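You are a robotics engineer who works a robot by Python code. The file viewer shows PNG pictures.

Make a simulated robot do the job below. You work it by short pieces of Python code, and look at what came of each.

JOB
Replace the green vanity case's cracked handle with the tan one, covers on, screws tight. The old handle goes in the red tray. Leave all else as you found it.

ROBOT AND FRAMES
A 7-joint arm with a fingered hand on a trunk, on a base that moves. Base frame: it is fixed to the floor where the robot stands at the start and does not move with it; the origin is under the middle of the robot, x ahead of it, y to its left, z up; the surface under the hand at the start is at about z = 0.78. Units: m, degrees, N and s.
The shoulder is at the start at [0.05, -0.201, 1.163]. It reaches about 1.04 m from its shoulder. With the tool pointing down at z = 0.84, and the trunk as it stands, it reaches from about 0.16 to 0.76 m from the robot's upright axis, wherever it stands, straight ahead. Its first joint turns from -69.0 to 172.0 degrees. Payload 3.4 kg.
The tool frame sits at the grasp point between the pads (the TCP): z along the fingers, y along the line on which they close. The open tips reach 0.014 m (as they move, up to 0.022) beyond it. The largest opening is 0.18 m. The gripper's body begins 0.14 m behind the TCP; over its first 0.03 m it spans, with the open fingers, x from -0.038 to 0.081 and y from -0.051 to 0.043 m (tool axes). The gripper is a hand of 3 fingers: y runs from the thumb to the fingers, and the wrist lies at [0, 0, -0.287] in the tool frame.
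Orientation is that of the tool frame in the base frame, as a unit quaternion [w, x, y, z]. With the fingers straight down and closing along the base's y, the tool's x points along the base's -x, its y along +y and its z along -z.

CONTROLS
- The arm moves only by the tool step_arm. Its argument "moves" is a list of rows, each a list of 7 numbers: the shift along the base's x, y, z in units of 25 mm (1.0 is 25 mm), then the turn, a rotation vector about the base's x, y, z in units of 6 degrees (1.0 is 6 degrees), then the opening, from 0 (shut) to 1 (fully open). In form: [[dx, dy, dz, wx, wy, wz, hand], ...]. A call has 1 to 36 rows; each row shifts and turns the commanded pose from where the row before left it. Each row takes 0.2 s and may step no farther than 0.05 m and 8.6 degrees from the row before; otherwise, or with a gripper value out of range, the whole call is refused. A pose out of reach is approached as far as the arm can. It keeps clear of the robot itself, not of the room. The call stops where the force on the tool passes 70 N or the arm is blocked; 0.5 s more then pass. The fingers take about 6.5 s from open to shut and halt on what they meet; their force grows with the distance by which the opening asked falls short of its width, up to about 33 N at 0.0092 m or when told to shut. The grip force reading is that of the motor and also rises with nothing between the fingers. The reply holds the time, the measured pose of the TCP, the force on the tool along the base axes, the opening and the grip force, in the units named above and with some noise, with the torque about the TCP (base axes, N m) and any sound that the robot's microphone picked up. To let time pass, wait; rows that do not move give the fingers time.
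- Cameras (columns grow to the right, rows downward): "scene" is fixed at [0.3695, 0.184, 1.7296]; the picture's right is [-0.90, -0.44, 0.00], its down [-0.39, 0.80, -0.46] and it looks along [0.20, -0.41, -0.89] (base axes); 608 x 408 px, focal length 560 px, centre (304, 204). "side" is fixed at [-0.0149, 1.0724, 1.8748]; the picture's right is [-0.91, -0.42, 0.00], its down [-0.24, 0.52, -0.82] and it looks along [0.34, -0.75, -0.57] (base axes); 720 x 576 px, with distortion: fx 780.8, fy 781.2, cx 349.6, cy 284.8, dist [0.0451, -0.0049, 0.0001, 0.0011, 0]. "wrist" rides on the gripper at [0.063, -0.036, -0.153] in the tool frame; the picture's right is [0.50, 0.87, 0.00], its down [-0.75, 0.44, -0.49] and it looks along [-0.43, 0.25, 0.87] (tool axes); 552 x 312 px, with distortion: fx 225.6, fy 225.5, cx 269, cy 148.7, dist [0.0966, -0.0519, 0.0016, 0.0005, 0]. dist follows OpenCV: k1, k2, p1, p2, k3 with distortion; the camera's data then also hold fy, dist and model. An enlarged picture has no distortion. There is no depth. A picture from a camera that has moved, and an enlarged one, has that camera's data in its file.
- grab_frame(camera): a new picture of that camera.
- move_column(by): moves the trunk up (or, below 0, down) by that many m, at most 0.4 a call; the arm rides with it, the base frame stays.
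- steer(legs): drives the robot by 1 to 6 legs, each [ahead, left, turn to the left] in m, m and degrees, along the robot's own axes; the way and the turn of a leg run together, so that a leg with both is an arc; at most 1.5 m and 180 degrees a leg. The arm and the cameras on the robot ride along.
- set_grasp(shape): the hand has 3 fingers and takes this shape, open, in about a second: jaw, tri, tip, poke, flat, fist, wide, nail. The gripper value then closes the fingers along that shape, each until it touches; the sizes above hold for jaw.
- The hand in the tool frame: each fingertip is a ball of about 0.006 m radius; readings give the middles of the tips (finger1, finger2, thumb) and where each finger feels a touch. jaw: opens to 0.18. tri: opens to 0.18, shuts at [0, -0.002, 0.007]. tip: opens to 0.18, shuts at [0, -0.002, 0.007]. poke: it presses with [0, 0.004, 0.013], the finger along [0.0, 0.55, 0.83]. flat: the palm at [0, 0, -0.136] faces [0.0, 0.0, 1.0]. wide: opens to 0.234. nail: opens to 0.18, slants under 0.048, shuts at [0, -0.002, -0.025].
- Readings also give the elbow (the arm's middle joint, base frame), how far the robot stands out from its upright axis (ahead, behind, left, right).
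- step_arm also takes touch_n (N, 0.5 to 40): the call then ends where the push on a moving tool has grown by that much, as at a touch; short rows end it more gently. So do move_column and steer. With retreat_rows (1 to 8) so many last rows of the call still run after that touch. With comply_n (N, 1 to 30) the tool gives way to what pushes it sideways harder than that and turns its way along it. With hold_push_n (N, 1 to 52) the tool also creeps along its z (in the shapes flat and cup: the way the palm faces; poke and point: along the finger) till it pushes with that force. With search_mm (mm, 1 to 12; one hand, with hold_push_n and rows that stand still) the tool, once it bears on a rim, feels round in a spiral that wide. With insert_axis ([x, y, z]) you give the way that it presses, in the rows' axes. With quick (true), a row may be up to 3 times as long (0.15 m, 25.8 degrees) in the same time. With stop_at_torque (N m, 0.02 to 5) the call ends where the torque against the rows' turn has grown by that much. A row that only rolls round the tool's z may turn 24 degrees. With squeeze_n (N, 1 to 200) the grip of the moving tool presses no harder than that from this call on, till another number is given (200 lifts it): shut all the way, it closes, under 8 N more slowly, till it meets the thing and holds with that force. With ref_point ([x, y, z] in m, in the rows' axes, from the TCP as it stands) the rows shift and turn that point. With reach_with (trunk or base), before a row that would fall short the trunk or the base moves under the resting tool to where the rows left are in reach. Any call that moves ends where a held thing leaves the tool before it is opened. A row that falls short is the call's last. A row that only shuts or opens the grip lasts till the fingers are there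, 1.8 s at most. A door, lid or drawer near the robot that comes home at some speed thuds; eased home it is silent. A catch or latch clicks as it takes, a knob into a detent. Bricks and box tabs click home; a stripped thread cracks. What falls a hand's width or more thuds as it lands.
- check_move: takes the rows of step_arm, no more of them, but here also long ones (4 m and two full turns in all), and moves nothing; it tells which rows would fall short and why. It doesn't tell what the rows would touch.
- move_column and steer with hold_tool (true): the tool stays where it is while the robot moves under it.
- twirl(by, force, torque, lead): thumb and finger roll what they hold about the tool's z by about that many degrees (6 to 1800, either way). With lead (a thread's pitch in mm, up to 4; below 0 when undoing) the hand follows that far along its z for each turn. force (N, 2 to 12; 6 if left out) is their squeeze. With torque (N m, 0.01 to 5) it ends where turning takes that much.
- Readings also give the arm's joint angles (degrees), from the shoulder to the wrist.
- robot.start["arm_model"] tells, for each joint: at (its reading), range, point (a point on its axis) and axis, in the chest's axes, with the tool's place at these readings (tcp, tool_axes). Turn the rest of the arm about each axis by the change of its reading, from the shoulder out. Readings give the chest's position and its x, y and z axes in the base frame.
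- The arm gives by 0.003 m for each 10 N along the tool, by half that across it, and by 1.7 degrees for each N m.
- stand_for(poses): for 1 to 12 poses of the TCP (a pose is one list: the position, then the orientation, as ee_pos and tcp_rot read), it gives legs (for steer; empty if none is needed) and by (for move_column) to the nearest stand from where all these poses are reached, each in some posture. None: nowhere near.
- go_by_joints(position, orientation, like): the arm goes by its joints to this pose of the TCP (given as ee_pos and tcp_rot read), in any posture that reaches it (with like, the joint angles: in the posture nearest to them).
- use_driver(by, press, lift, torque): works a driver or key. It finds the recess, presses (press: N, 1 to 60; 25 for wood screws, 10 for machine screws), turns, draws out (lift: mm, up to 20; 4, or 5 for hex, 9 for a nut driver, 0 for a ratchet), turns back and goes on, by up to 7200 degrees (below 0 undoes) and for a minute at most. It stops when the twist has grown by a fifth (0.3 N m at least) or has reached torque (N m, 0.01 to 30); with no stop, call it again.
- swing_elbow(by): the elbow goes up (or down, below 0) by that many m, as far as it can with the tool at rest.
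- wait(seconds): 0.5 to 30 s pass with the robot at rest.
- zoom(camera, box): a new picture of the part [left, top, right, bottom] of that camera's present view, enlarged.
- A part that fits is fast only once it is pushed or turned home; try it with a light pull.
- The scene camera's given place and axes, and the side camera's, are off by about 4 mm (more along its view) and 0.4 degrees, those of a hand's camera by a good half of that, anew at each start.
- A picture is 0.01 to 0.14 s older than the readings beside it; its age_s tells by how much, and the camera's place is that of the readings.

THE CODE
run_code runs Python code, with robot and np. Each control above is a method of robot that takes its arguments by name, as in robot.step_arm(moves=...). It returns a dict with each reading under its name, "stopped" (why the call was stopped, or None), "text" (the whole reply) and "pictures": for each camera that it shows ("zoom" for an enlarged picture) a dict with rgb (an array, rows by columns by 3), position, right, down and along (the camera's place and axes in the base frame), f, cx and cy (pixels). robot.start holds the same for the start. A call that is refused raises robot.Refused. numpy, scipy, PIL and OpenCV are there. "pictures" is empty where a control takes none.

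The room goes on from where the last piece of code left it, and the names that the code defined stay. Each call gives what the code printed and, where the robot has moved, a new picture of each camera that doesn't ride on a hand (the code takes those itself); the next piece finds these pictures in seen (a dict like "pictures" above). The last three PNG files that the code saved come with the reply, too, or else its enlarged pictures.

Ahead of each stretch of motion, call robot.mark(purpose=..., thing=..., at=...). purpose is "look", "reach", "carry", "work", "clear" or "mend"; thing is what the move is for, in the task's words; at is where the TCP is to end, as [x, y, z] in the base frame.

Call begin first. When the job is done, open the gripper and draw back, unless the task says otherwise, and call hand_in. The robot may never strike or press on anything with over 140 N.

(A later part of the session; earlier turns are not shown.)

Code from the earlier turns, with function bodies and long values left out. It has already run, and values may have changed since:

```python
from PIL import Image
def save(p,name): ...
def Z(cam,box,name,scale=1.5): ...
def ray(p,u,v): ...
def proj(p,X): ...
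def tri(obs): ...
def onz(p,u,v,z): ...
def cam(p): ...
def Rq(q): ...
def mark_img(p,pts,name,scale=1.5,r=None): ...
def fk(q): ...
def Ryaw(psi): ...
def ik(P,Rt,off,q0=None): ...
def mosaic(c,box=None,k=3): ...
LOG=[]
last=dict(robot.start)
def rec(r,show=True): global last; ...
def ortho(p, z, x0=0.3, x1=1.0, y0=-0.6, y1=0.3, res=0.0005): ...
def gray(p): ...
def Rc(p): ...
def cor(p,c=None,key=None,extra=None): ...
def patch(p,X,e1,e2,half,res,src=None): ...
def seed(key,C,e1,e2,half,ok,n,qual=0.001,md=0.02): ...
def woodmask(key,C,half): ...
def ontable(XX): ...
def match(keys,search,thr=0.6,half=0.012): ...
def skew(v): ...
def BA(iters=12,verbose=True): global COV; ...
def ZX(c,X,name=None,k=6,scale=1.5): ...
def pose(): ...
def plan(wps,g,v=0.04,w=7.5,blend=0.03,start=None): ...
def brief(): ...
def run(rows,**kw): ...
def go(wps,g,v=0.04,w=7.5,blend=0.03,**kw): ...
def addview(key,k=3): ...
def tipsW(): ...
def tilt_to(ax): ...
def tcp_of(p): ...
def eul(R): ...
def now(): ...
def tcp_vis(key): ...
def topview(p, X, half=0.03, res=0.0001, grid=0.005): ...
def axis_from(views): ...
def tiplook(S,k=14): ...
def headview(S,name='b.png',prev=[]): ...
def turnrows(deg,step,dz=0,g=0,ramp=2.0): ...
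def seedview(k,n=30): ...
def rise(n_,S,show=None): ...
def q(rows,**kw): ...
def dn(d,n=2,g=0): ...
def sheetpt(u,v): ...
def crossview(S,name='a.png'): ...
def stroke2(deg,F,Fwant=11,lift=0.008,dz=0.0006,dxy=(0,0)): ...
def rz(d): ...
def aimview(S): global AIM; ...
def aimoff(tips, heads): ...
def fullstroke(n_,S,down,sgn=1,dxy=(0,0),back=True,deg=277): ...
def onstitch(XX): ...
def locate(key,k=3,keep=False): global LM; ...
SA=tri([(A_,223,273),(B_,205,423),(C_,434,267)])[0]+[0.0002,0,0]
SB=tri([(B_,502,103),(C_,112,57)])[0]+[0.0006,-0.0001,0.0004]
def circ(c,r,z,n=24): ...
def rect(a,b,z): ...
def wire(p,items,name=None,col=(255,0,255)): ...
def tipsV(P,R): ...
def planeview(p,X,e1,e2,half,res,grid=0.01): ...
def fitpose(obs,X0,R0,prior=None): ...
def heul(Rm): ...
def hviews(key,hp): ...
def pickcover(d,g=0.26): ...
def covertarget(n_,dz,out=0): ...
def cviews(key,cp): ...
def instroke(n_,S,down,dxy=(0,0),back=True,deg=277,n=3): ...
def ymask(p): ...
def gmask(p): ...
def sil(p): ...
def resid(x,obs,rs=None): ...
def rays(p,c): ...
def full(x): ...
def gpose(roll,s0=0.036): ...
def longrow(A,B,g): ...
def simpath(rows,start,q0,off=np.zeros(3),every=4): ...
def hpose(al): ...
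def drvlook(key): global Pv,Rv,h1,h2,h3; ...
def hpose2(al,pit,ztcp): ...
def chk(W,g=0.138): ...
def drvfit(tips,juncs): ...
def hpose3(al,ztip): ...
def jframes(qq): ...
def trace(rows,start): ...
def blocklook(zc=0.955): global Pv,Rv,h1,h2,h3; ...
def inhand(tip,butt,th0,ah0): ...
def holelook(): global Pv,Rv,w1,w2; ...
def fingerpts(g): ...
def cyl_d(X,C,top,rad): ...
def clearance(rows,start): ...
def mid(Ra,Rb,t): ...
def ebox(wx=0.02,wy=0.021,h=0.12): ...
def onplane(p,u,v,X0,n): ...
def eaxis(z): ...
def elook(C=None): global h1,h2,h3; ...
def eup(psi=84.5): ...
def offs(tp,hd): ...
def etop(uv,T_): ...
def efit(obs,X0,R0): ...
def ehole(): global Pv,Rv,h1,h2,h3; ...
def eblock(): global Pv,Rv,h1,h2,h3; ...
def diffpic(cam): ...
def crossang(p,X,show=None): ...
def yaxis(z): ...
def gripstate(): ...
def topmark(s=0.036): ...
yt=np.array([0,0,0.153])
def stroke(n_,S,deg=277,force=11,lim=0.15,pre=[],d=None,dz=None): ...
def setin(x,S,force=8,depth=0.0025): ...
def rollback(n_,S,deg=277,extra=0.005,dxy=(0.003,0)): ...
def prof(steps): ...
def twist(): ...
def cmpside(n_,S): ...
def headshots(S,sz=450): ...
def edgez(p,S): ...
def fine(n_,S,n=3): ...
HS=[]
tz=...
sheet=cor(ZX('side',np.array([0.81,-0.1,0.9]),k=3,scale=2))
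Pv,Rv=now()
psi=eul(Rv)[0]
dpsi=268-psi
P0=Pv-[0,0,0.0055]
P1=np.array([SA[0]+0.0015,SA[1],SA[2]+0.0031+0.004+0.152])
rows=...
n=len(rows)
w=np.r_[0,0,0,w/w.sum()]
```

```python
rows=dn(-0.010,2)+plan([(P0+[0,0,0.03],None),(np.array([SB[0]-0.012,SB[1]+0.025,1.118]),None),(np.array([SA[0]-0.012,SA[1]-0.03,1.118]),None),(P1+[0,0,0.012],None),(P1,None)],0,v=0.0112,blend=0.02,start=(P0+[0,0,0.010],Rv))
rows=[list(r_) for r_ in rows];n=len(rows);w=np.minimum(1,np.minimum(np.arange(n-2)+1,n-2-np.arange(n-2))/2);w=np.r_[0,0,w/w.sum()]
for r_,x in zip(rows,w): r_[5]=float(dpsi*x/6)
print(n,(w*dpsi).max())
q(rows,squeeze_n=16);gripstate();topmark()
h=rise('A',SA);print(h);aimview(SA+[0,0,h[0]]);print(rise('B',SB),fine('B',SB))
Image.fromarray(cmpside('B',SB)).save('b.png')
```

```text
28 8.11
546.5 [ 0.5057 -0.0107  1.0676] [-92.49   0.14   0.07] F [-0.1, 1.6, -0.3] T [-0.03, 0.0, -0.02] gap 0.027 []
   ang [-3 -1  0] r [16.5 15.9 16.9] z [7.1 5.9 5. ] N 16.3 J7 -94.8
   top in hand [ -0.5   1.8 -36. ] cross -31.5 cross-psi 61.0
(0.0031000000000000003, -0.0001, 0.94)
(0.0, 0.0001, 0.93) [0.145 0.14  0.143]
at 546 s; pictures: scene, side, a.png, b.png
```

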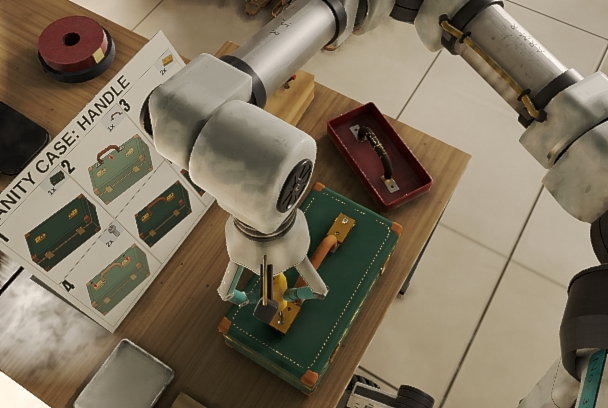

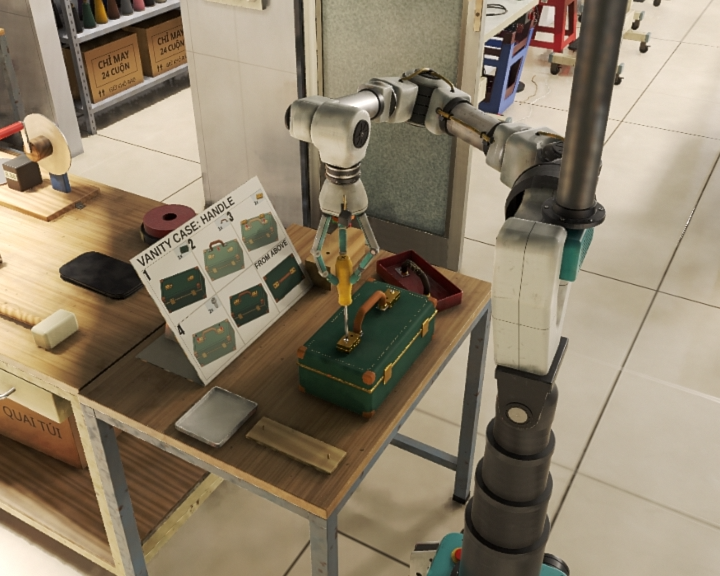

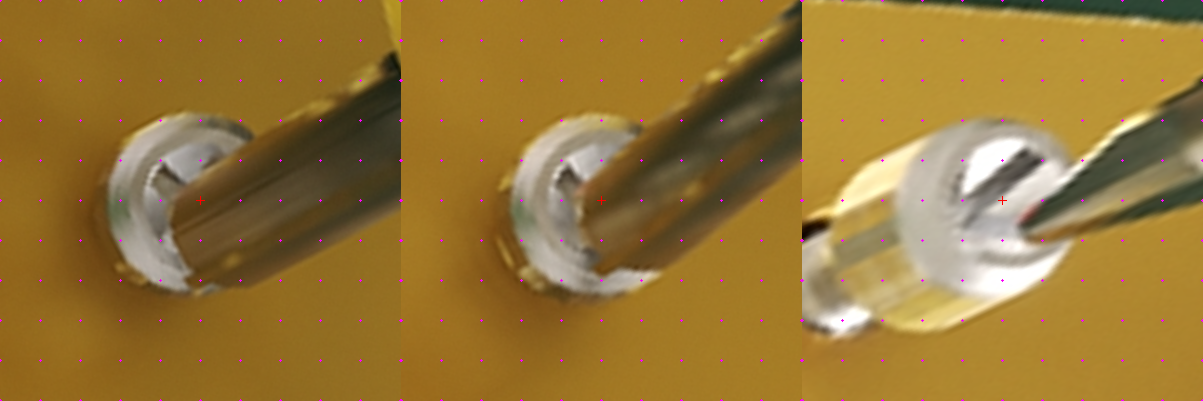

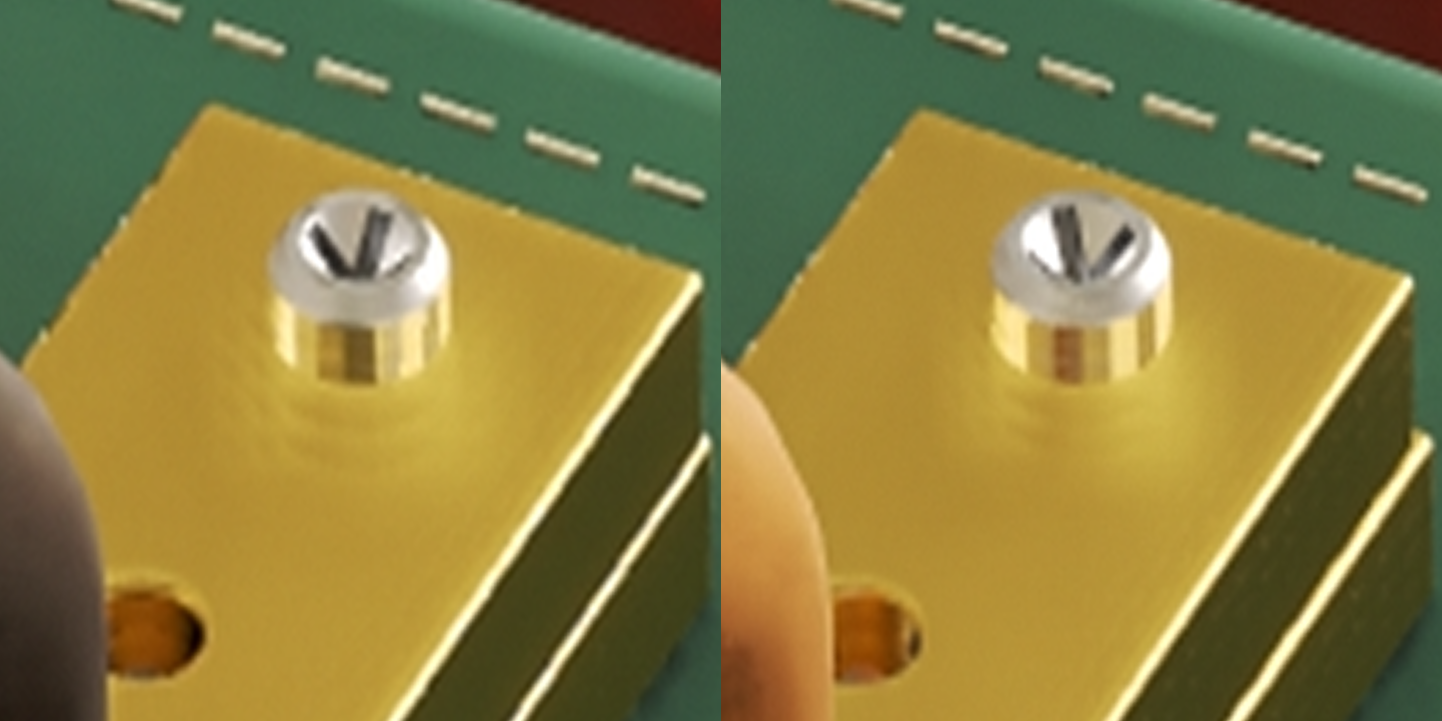

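```python
x=aimoff([(197,236),(603,230),(1024,228)],[(200,201),(602,203),(1008,201)])
robot.mark(purpose="work",thing="left screw",at=[float(SA[0]),float(SA[1]),1.059])
setin(x,SA,force=10)
Image.fromarray(headshots(SA+[0,0,0.003])).save('a.png')
```

```text
tip-head mm [-1.7  0.2  0.9] res [ 0.1 -0.1 -0.2  0.1  0.1  0. ]
547.7 [ 0.509  -0.0126  1.0627] [-92.53  -0.     0.05] F [0.0, -0.5, 4.2] T [0.01, 0.01, -0.02] gap 0.0271 []
   ang [-3 -1  0] r [16.5 15.9 16.9] z [7.1 5.9 5. ] N 15.9 J7 -95.3
   top in hand [ -0.9   2.1 -36. ] cross -31.6 cross-psi 60.9
at 548 s; pictures: scene, side, a.png
```

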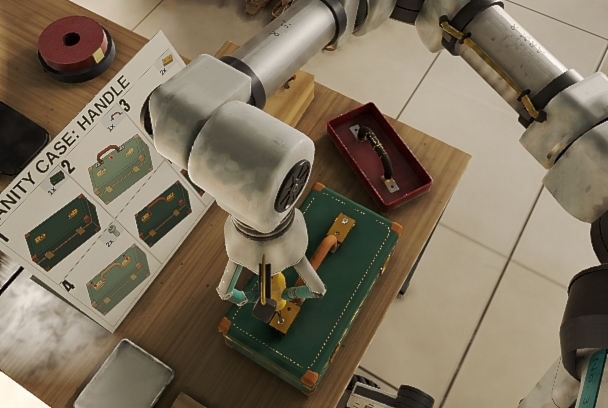

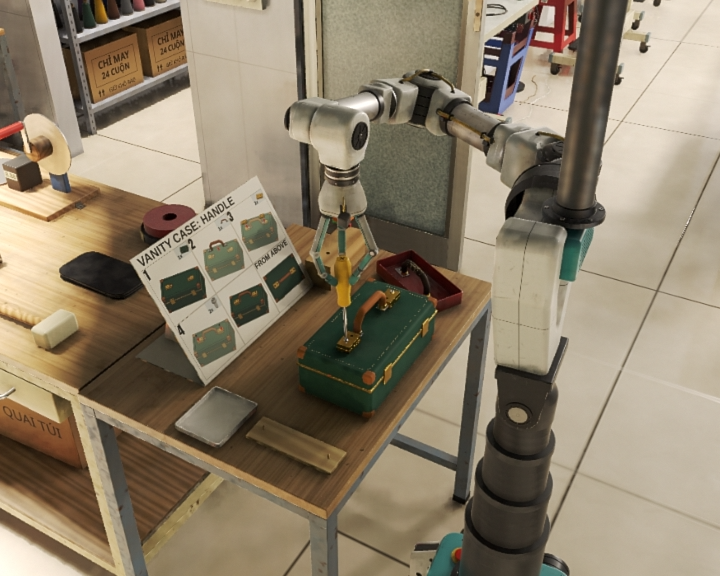

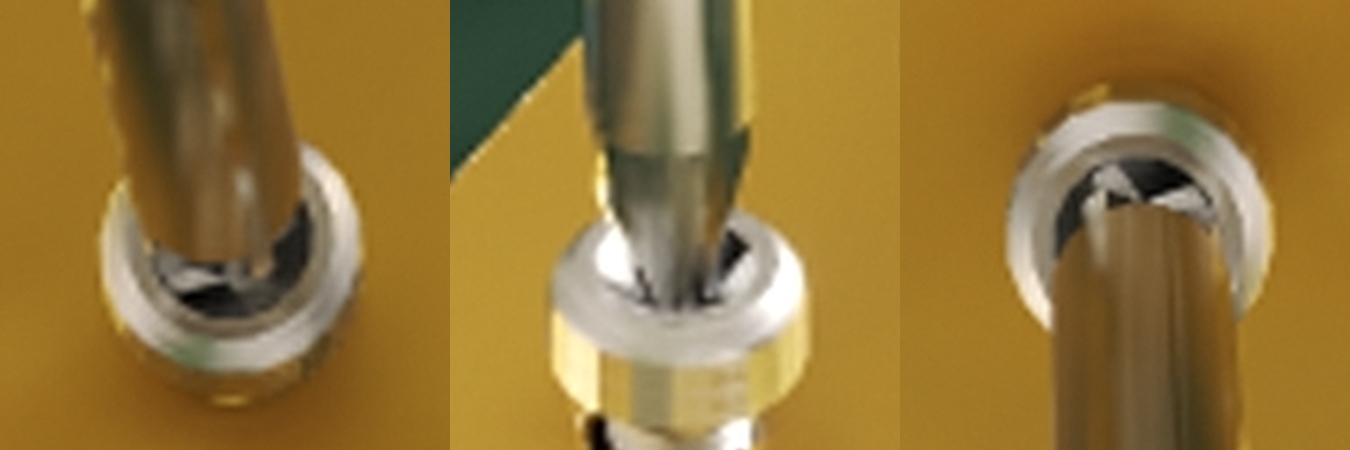

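```python
r,h=stroke('A',SA,deg=258,force=12)
Image.fromarray(headshots(SA+[0,0,h[0]])).save('b.png')
if not r['stopped']: h=rollback('A',SA,dxy=(0.0015,0),extra=0.0055)
```

```text
551.6 [ 0.5016 -0.0109  1.0617] [9.69 0.33 0.26] F [0.8, -0.4, 10.5] T [0.05, 0.01, 0.01] gap 0.0274 []
   ang [-3 -2  0] r [17.2 16.4 16.9] z [6.6 6.6 5. ] N 15.6 J7 161.2
   top in hand [ -0.8   1.4 -36. ] cross -19.1 cross-psi 61.2
   rise (0.0025, 0.0, 0.95)
556.0 [ 0.5051 -0.0124  1.0665] [-73.35   0.08  -0.12] F [0.5, 0.2, -1.1] T [-0.01, 0.0, 0.0] gap 0.0269 []
   ang [ 0 -4  0] r [16.8 15.9 16.9] z [6.8 7.8 5. ] N 16.0 J7 -113.5
   top in hand [ -0.5   2.3 -36. ] cross -11.7 cross-psi 61.6
   rise (0.0025, 0.0, 0.96)
at 556 s; pictures: scene, side, b.png, a.png
```

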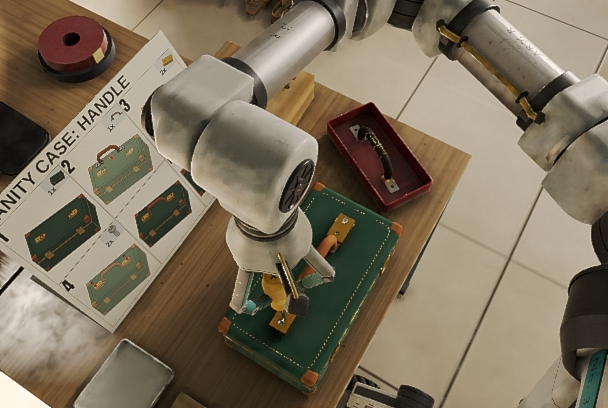

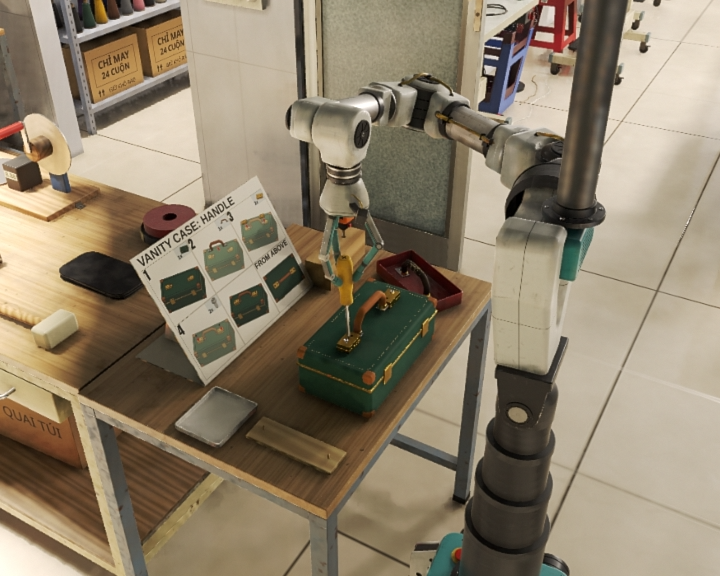

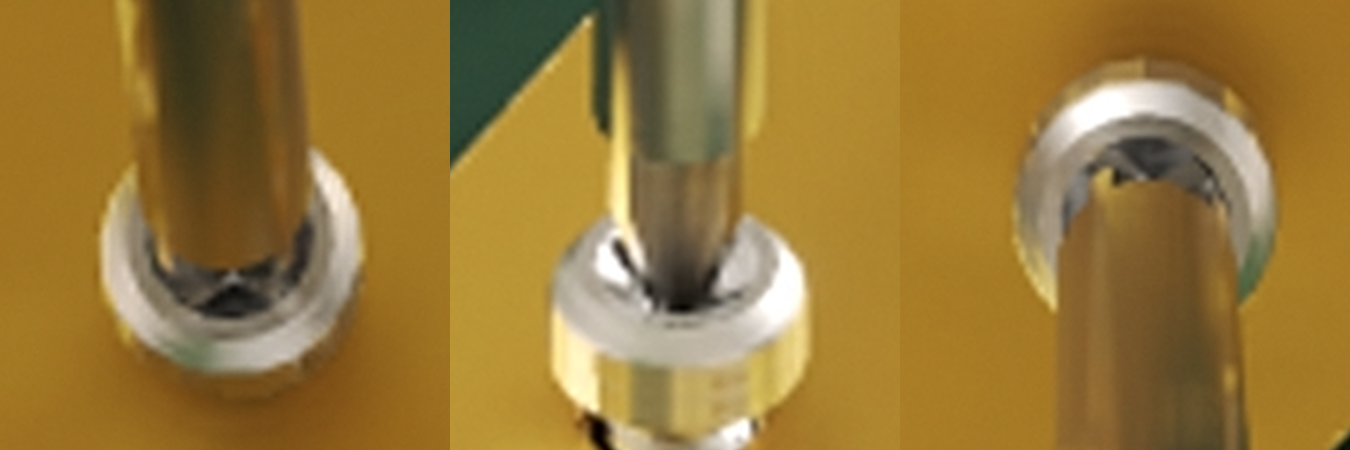

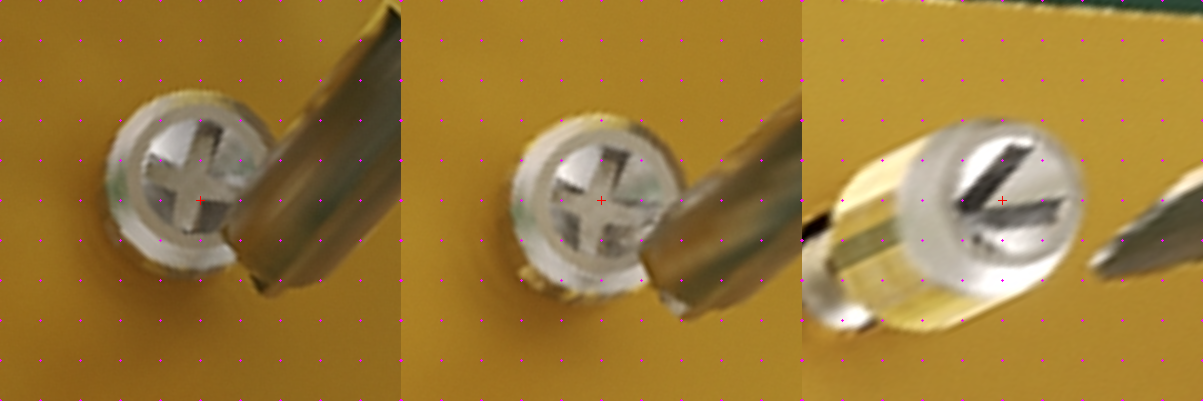

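```python
x=aimoff([(250,262),(664,286),(1094,270)],[(198,178),(602,203),(1008,201)])
setin(x,SA,force=10)
Image.fromarray(headshots(SA+[0,0,0.0025])).save('a.png')
```

```text
tip-head mm [-4.4 -2.5  1.6] res [ 0.1 -0.2  0.   0.2 -0.1 -0. ]
557.3 [ 0.5083 -0.0092  1.0619] [-73.35   0.05  -0.16] F [0.5, 0.2, 6.1] T [-0.03, 0.0, 0.0] gap 0.027 []
   ang [ 0 -4  0] r [16.8 15.9 16.9] z [6.8 7.8 5. ] N 15.7 J7 -113.7
   top in hand [ -0.6   2.2 -36. ] cross -11.8 cross-psi 61.6
at 557 s; pictures: scene, side, a.png
```

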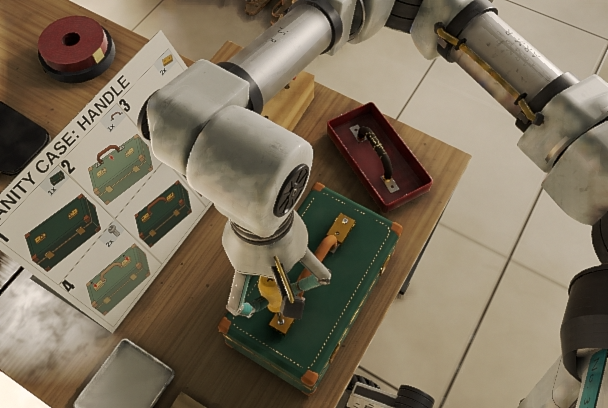

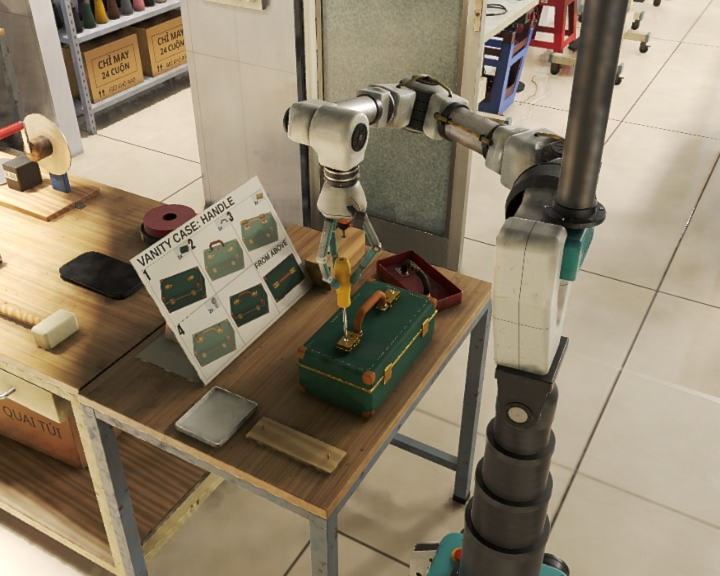

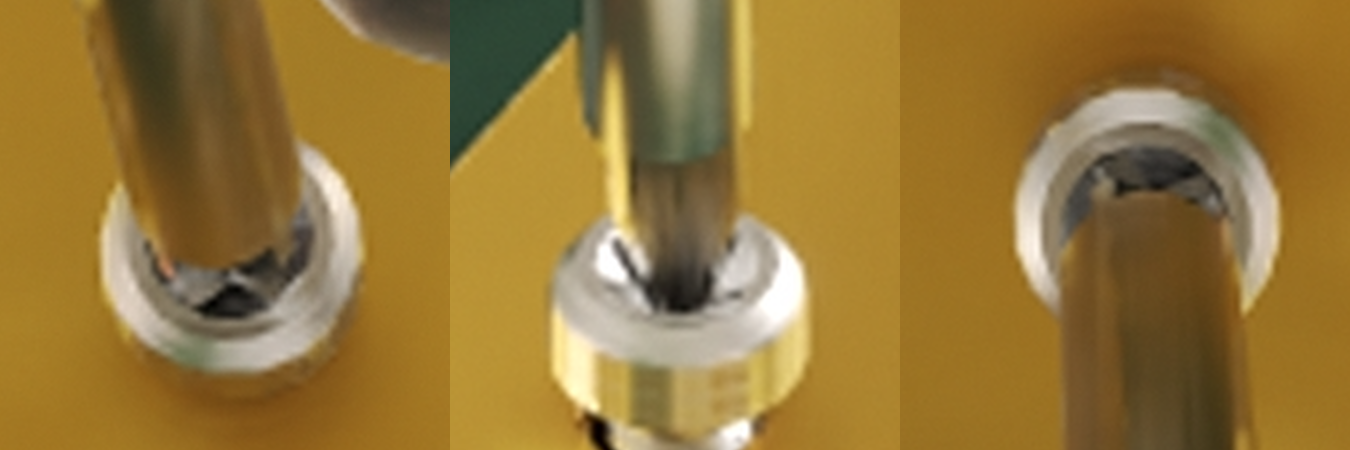

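```python
def stroke2(n_,S,steps=None,deg=277,force=12,lim=0.15,lean=0.003):
    P,R=now();d=(S-P)[:2];dz=0.00035*(force-last['contact_force'][2])
    rows=[list(r_) for r_ in (prof(steps) if steps else turnrows(-deg,21,-0.0008*deg/360,ramp=3.5))]
    deg=-sum(r_[5] for r_ in rows)*6;a=np.radians(eul(R)[0]-deg-90);e=lean*np.array([np.cos(a),np.sin(a)])
    for r_ in rows[-6:]: r_[0]+=e[0]/6/0.025;r_[1]+=e[1]/6/0.025
    r=q([[d[0]/0.05,d[1]/0.05,-dz/0.05,0,0,0,0]]*2+rows,stop_at_torque=lim);gripstate();topmark();h=rise(n_,S);print('   rise',h);return r,h,e
def rollback2(n_,S,deg=277,extra=0.0055,lead=0.0015):
    P,R=now();a=np.radians(eul(R)[0]+deg+90);dxy=(S-P)[:2]+lead*np.array([np.cos(a),np.sin(a)])
    F=max(0,last['contact_force'][2]);up=extra+0.00035*F
    rows=[list(r_) for r_ in turnrows(deg,21,ramp=3.5)];n=len(rows)
    for r_ in rows: r_[0]+=dxy[0]/n/0.025;r_[1]+=dxy[1]/n/0.025
    r=q(dn(-up,3)+rows);gripstate();topmark();h=rise(n_,S);print('   rise',h)
    aimview(S+[0,0,h[0]]);return h
r,h,e=stroke2('A',SA)
if not r['stopped']: h=rollback2('A',SA)
```

```text
561.4 [ 0.503  -0.0173  1.0609] [ 9.89 -0.04  0.13] F [0.3, 0.2, 9.0] T [0.07, 0.04, -0.01] gap 0.0273 []
   ang [-3  1  0] r [16.6 15.8 16.9] z [6.6 6.2 5. ] N 16.2 J7 161.1
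   top in hand [ -1.4  -0.  -36. ] cross -19.8 cross-psi 60.3
   rise (0.0018000000000000002, -0.0001, 0.95)
565.8 [ 0.5064 -0.0112  1.0656] [-73.33   0.22   0.2 ] F [-0.2, 0.5, -1.0] T [0.01, -0.01, -0.02] gap 0.0269 []
   ang [1 2 0] r [17.5 16.1 16.9] z [6.2 6.5 5. ] N 16.2 J7 -114.3
   top in hand [ -0.7   2.3 -36. ] cross -12.7 cross-psi 60.6
   rise (0.0019, -0.0001, 0.96)
at 566 s; pictures: scene, side, a.png
```

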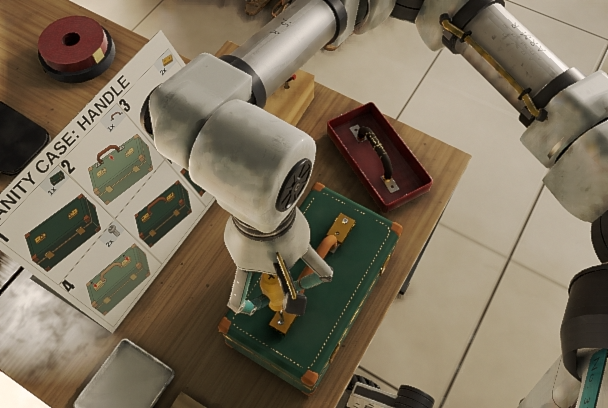

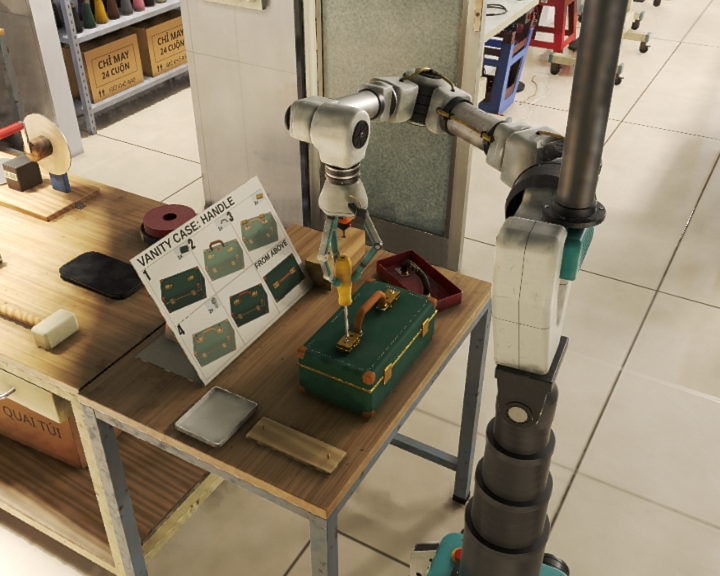

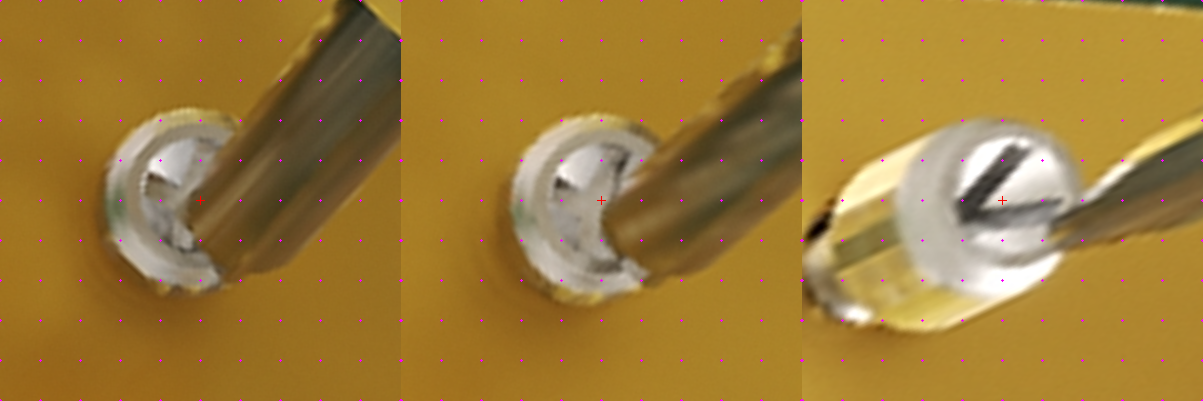

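```python
x=aimoff([(208,243),(622,248),(1052,237)],[(198,198),(602,204),(1008,201)])
setin(x,SA,force=12)
Image.fromarray(headshots(SA+[0,0,0.002])).save('b.png')
if now()[0][2]<1.0625:
    r,h,e=stroke2('A',SA,lean=0.0015)
    if not r['stopped']: h=rollback2('A',SA,lead=0.004)
```

```text
tip-head mm [-2.5 -0.5  1.5] res [-0.  -0.2 -0.1  0.2  0.1  0. ]
567.1 [ 0.5083 -0.011   1.061 ] [-73.36   0.12   0.18] F [-0.8, 0.9, 6.3] T [-0.01, -0.03, 0.01] gap 0.027 []
   ang [1 2 0] r [17.5 16.1 16.9] z [6.2 6.5 5. ] N 15.7 J7 -114.4
   top in hand [ -1.    2.4 -36. ] cross -12.9 cross-psi 60.5
571.2 [ 0.5018 -0.0135  1.0607] [10.03  0.14  0.46] F [-0.1, 0.3, 11.7] T [0.03, 0.0, 0.0] gap 0.0274 []
   ang [-1 -1  0] r [16.7 16.3 16.9] z [6.4 6.8 5. ] N 16.0 J7 160.5
   top in hand [ -1.5   1.  -36. ] cross -19.7 cross-psi 60.3
   rise (0.0012000000000000001, 0.0, 0.95)
575.6 [ 0.5092 -0.0116  1.0652] [-73.46   0.2    0.14] F [0.3, 0.3, -0.8] T [-0.02, -0.01, 0.0] gap 0.0269 []
   ang [-1 -2  0] r [17.5 16.7 16.9] z [6.5 7.3 5. ] N 16.1 J7 -114.5
   top in hand [ -0.6   2.1 -36. ] cross -12.3 cross-psi 61.2
   rise (0.0013000000000000002, -0.0001, 0.96)
at 576 s; pictures: scene, side, b.png, a.png
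```

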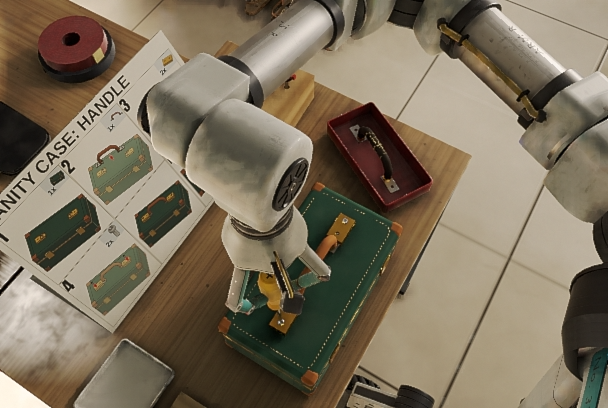

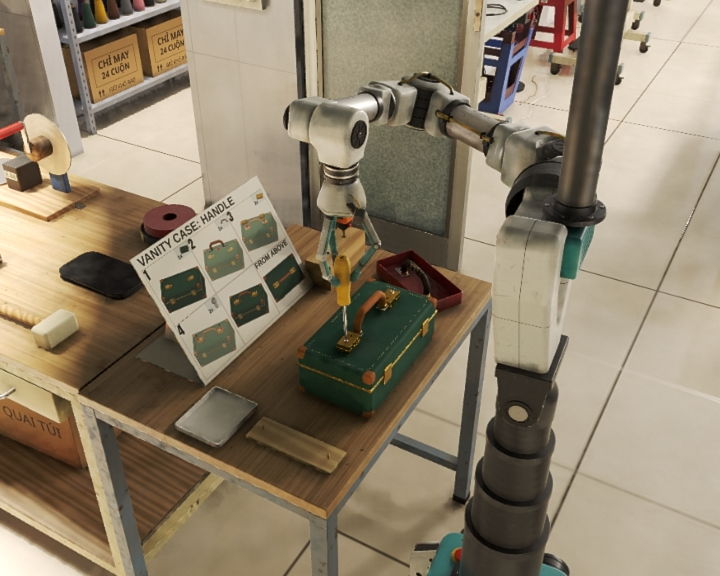

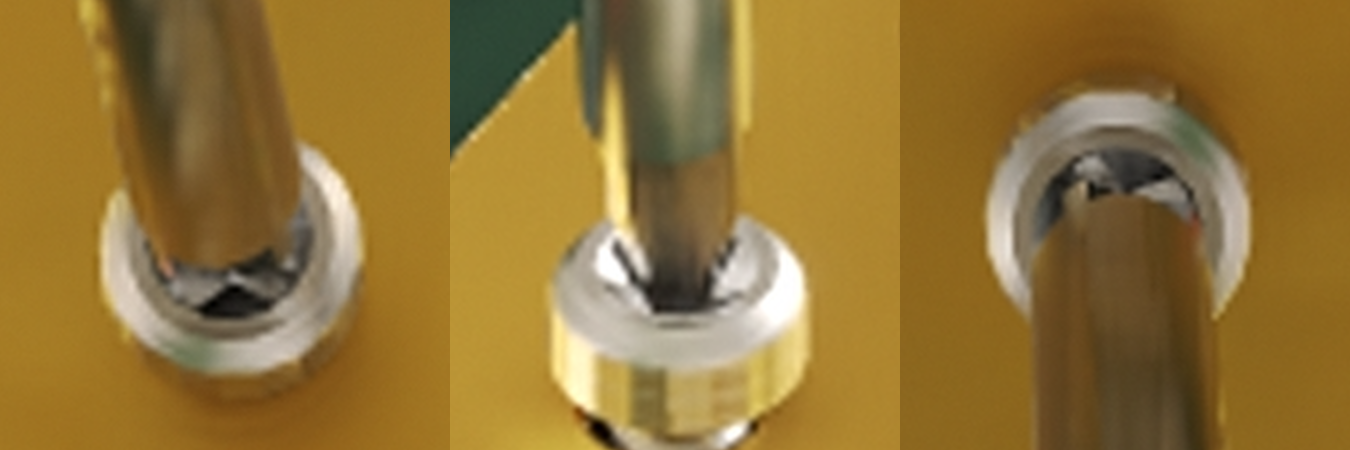

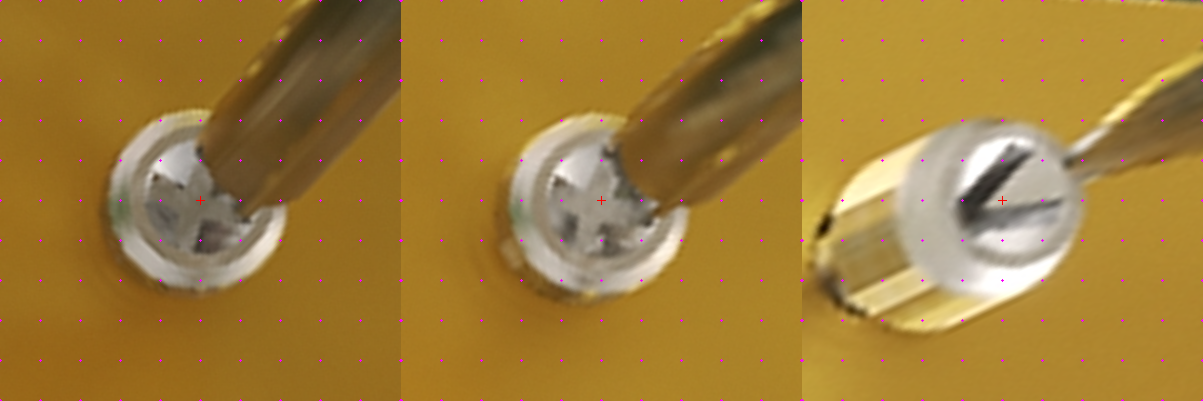

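```python
x=aimoff([(224,183),(632,186),(1068,168)],[(201,199),(602,203),(1009,202)])
setin(x,SA,force=12)
Image.fromarray(headshots(SA+[0,0,0.0013])).save('b.png')
if now()[0][2]<1.062:
    r,h,e=stroke2('A',SA,lean=0.0015)
    if not r['stopped']: h=rollback2('A',SA,lead=0.0035)
```

```text
tip-head mm [ 0.6 -0.9  1.8] res [ 0.1 -0.1  0.   0.1 -0.1 -0.1]
576.9 [ 0.5073 -0.009   1.0603] [-73.45  -0.     0.09] F [0.7, 0.3, 9.5] T [0.0, 0.01, -0.01] gap 0.0272 []
   ang [1 0 0] r [17.9 16.4 16.9] z [6.4 5.5 5. ] N 16.4 J7 -113.9
   top in hand [ -0.8   2.3 -36. ] cross -12.9 cross-psi 60.6
581.2 [ 0.5016 -0.0154  1.0606] [9.67 0.12 0.49] F [-0.4, 1.0, 10.2] T [0.04, 0.03, 0.05] gap 0.0275 []
   ang [-2 -3  0] r [16.8 17.5 16.9] z [5.7 6.5 5. ] N 16.1 J7 161.0
   top in hand [ -1.3   0.5 -36. ] cross -19.6 cross-psi 60.7
   rise (0.0007, 0.0, 0.94)
585.7 [ 0.5087 -0.0122  1.0652] [-73.27   0.3    0.32] F [0.9, -0.7, -1.4] T [-0.01, -0.01, -0.03] gap 0.0265 []
   ang [-2 -4  0] r [17.6 16.2 16.9] z [7.  6.7 5. ] N 16.6 J7 -114.5
   top in hand [ -0.9   2.9 -36. ] cross -12.4 cross-psi 60.9
   rise (0.0008, -0.0001, 0.96)
at 586 s; pictures: scene, side, b.png, a.png
```

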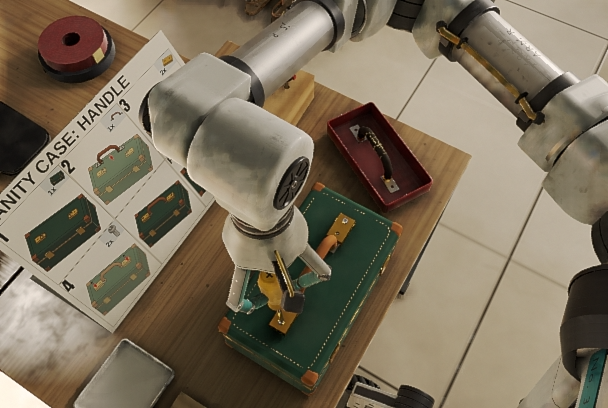

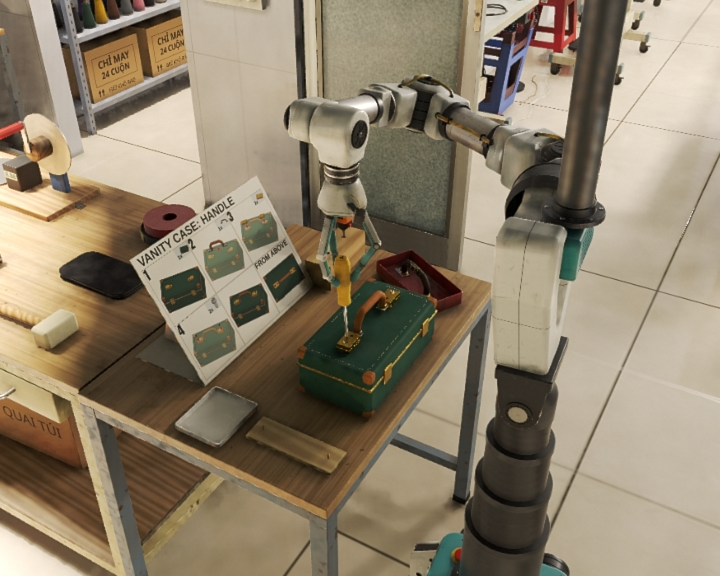

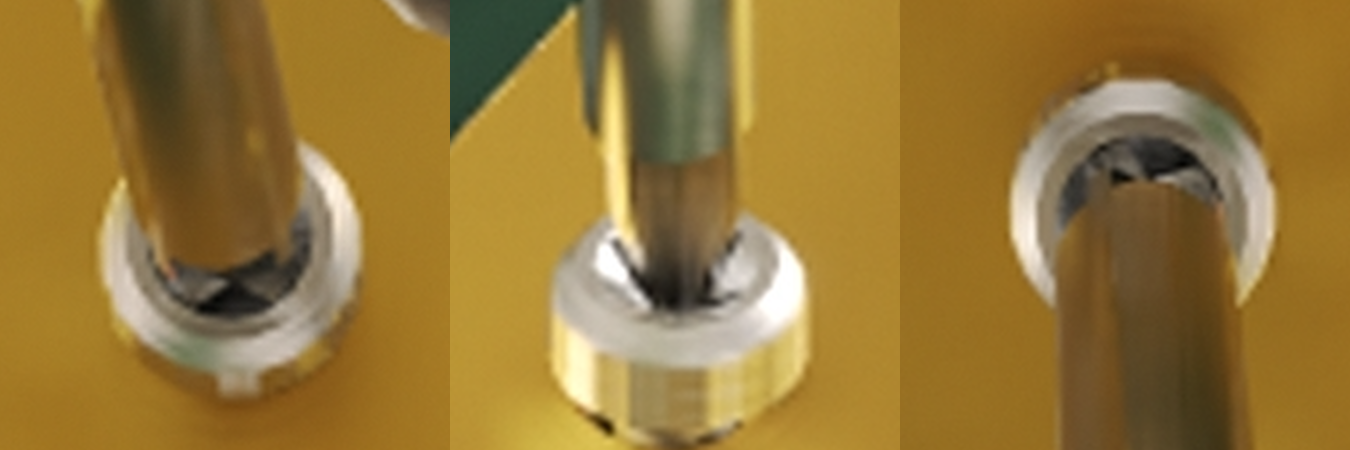

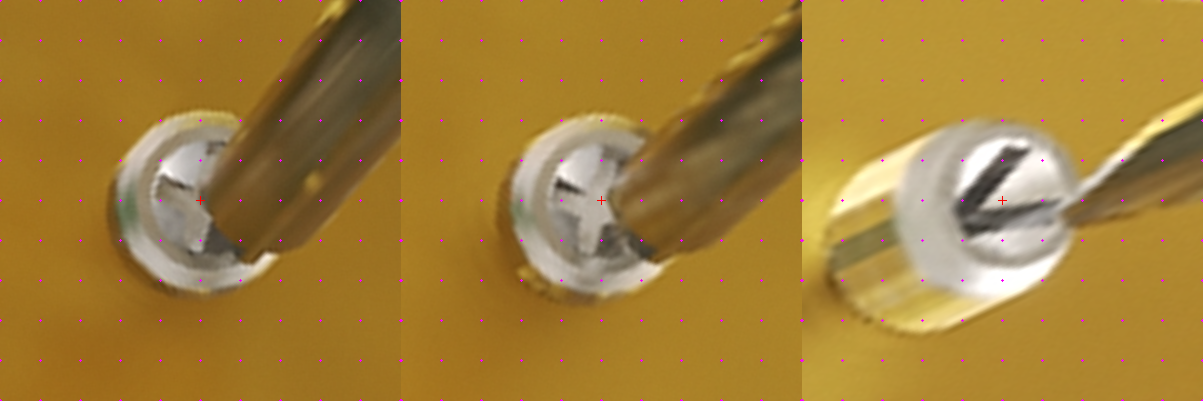

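```python
x=aimoff([(226,226),(630,228),(1064,216)],[(207,202),(602,203),(1007,201)])
setin(x,SA,force=12)
Image.fromarray(headshots(SA+[0,0,0.0008])).save('b.png')
if now()[0][2]<1.0618:
    r,h,e=stroke2('A',SA,steps=[6,12,18,21,21,21,21,21,21,19,16,14,12,10,9,8,8,7,7,5],lean=0.0015,lim=0.12)
    if not r['stopped']: h=rollback2('A',SA,deg=186,lead=0.0035)
```

```text
tip-head mm [-1.6 -0.8  1.7] res [-0.1 -0.2 -0.   0.1  0.1  0. ]
587.2 [ 0.5112 -0.0118  1.0598] [-73.31   0.11   0.36] F [-0.1, 0.0, 6.8] T [0.0, 0.02, 0.04] gap 0.0267 []
   ang [-2 -4  0] r [17.6 16.2 16.9] z [7.  6.7 5. ] N 16.3 J7 -114.7
   top in hand [ -1.4   3.1 -36. ] cross -12.5 cross-psi 60.8
592.2 [ 0.501  -0.0134  1.0598] [9.84 0.02 0.19] F [-1.2, -0.1, 10.0] T [0.0, 0.0, 0.01] gap 0.0276 []
   ang [-3 -2  0] r [17.6 16.3 17.5] z [6.3 5.9 6.3] N 15.9 J7 161.9
   top in hand [ -0.9   0.4 -36. ] cross -19.0 cross-psi 61.2
   rise (0.0, 0.0, 0.95)
595.8 [ 0.5045 -0.0167  1.0642] [-164.32   -0.3     0.14] F [0.5, -0.6, -0.8] T [0.0, 0.03, 0.0] gap 0.0267 []
   ang [-4  3  0] r [16.6 15.8 17.5] z [6.2 5.8 6.3] N 16.1 J7 -23.3
   top in hand [ -1.    1.2 -36. ] cross -14.1 cross-psi 60.2
   rise (0.0001, -0.0001, 0.96)
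at 596 s; pictures: scene, side, b.png, a.png
```

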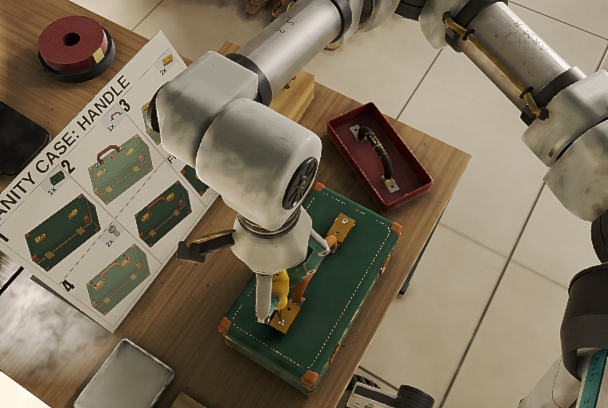

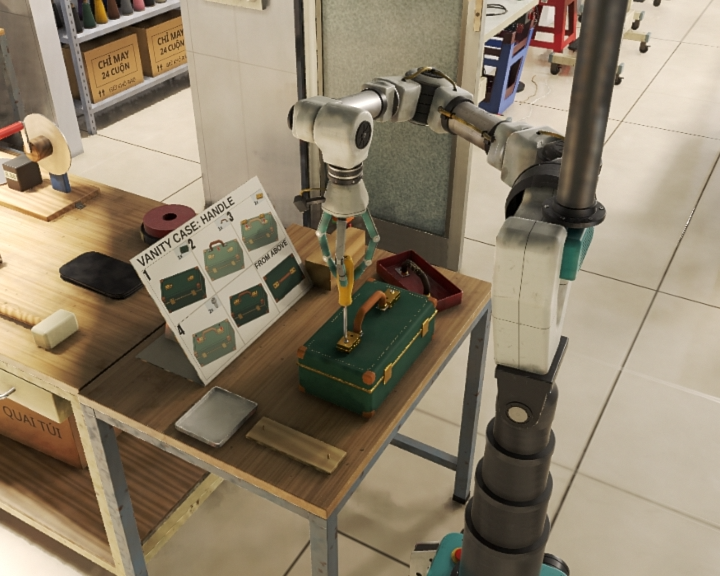

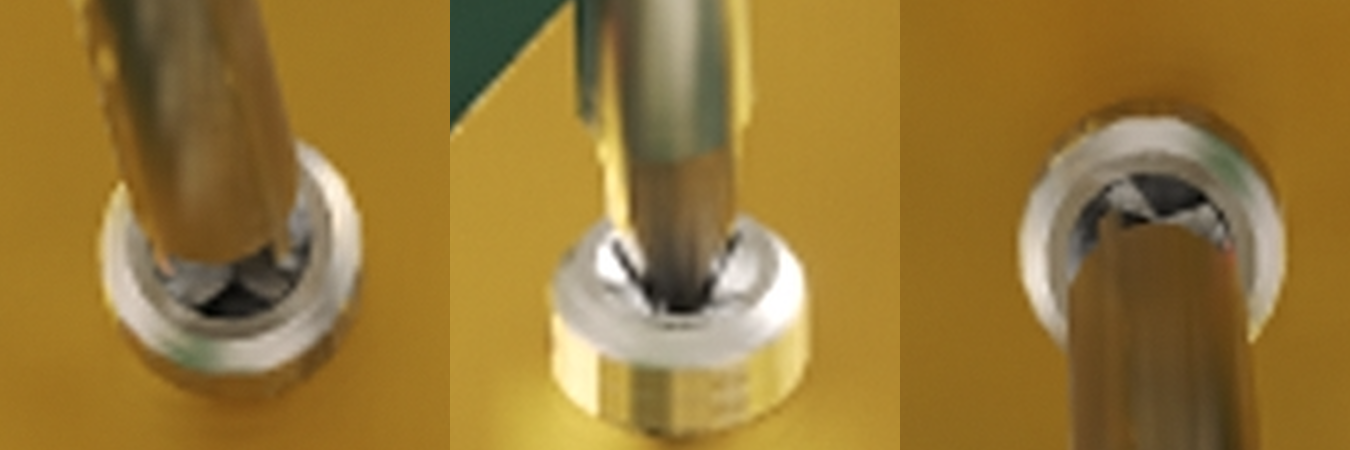

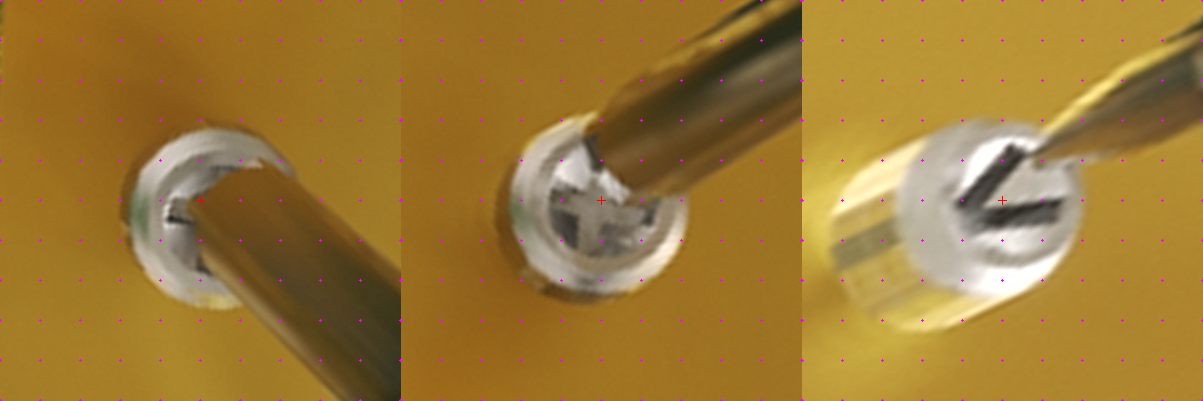

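```python
x=aimoff([(222,180),(606,172),(1032,154)],[(219,216),(602,203),(1007,202)])
rows=[[-x[0]/0.05,-x[1]/0.05,0,0,0,0,0]]*2+dn(x[2]+0.0025+0.006,3)
q(rows,squeeze_n=24);gripstate();topmark()
d=(SA-now()[0])[:2];dz=0.00035*(19-last['contact_force'][2])
q([[d[0]/0.05,d[1]/0.05,-dz/0.05,0,0,0,0]]*2);gripstate();topmark()
HS=[headshots(SA,300)]
for i in range(6):
    r=q(prof([3,3,3]),stop_at_torque=0.05);gripstate();tw=twist();HS.append(headshots(SA,300))
    if r['stopped'] or abs(tw)>4 or last['torque'][2]>0.08: break
def grid(HS):
    HS=HS+[HS[0]*0]*(len(HS)%2);n=len(HS)//2;return np.hstack([np.vstack(HS[:n]),np.vstack(HS[n:])])
Image.fromarray(grid(HS)).save('a.png')
```

```text
tip-head mm [1.7 0.  1.1] res [-0.3 -0.   0.3 -0.  -0.1  0.1]
597.3 [ 0.5037 -0.0151  1.0601] [-164.3    -0.44    0.3 ] F [0.0, -0.9, 12.9] T [0.0, -0.03, 0.02] gap 0.0278 []
   ang [ 0 -2  0] r [18.  16.7 15.3] z [7.1 6.1 3.8] N 24.2 J7 -23.1
   top in hand [ -1.3   4.4 -36. ] cross -12.1 cross-psi 62.2
598.3 [ 0.5029 -0.0123  1.0604] [-164.39   -0.42    0.25] F [0.4, -1.3, 20.8] T [-0.08, -0.01, 0.0] gap 0.0279 []
   ang [ 3 -2  4] r [17.6 16.7 15.8] z [6.3 6.1 4.8] N 24.2 J7 -22.8
   top in hand [ -1.6   3.4 -36. ] cross -12.8 cross-psi 61.6
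599.3 [ 0.5021 -0.0122  1.0601] [-173.32   -0.19    0.16] F [0.2, -0.3, 19.8] T [-0.09, -0.02, 0.0] gap 0.0279 []
   ang [ 3 -2  4] r [16.7 16.7 15.8] z [6.2 6.1 4.8] N 23.5 J7 -13.9
   top in hand [ -2.    3.2 -36. ] cross -21.9 cross-psi 61.4
600.5 [ 0.5035 -0.0117  1.0605] [177.63  -0.41   0.18] F [-1.3, -1.9, 19.7] T [-0.06, -0.01, 0.01] gap 0.0279 []
   ang [ 3 -2  4] r [16.7 16.7 15.8] z [6.2 6.1 4.8] N 23.7 J7 -4.9
   top in hand [ -1.8   3.4 -36. ] cross -30.9 cross-psi 61.5
601.5 [ 0.5026 -0.0122  1.06  ] [168.98  -0.2    0.19] F [-0.4, -2.3, 19.1] T [-0.08, -0.02, 0.01] gap 0.0279 []
   ang [ 3 -2  4] r [16.7 16.7 15.8] z [6.2 6.1 4.8] N 24.6 J7 3.7
   top in hand [ -1.9   3.2 -36. ] cross -39.6 cross-psi 61.4
602.8 [ 0.5032 -0.0129  1.0603] [159.55  -0.15  -0.04] F [-0.2, -1.6, 19.6] T [-0.08, 0.02, 0.04] gap 0.0279 []
   ang [ 3 -2  4] r [16.7 16.7 15.8] z [6.2 6.1 4.8] N 24.3 J7 13.0
   top in hand [ -1.6   3.5 -36. ] cross 41.0 cross-psi 61.4
603.9 [ 0.5028 -0.0128  1.0599] [150.49  -0.14   0.  ] F [0.0, -0.9, 18.9] T [-0.06, -0.03, -0.02] gap 0.0279 []
   ang [ 3 -2  4] r [16.7 16.7 15.8] z [6.2 6.1 4.8] N 23.7 J7 22.0
   top in hand [ -1.9   3.4 -36. ] cross 32.0 cross-psi 61.5
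604.9 [ 0.5033 -0.0133  1.0604] [141.66  -0.14   0.11] F [-1.0, 0.0, 18.5] T [-0.07, 0.02, 0.02] gap 0.0279 []
   ang [ 3 -2  4] r [16.7 16.7 15.8] z [6.2 6.1 4.8] N 23.9 J7 30.6
   top in hand [ -1.8   3.4 -36. ] cross 23.2 cross-psi 61.5
at 605 s; pictures: scene, side, a.png
```

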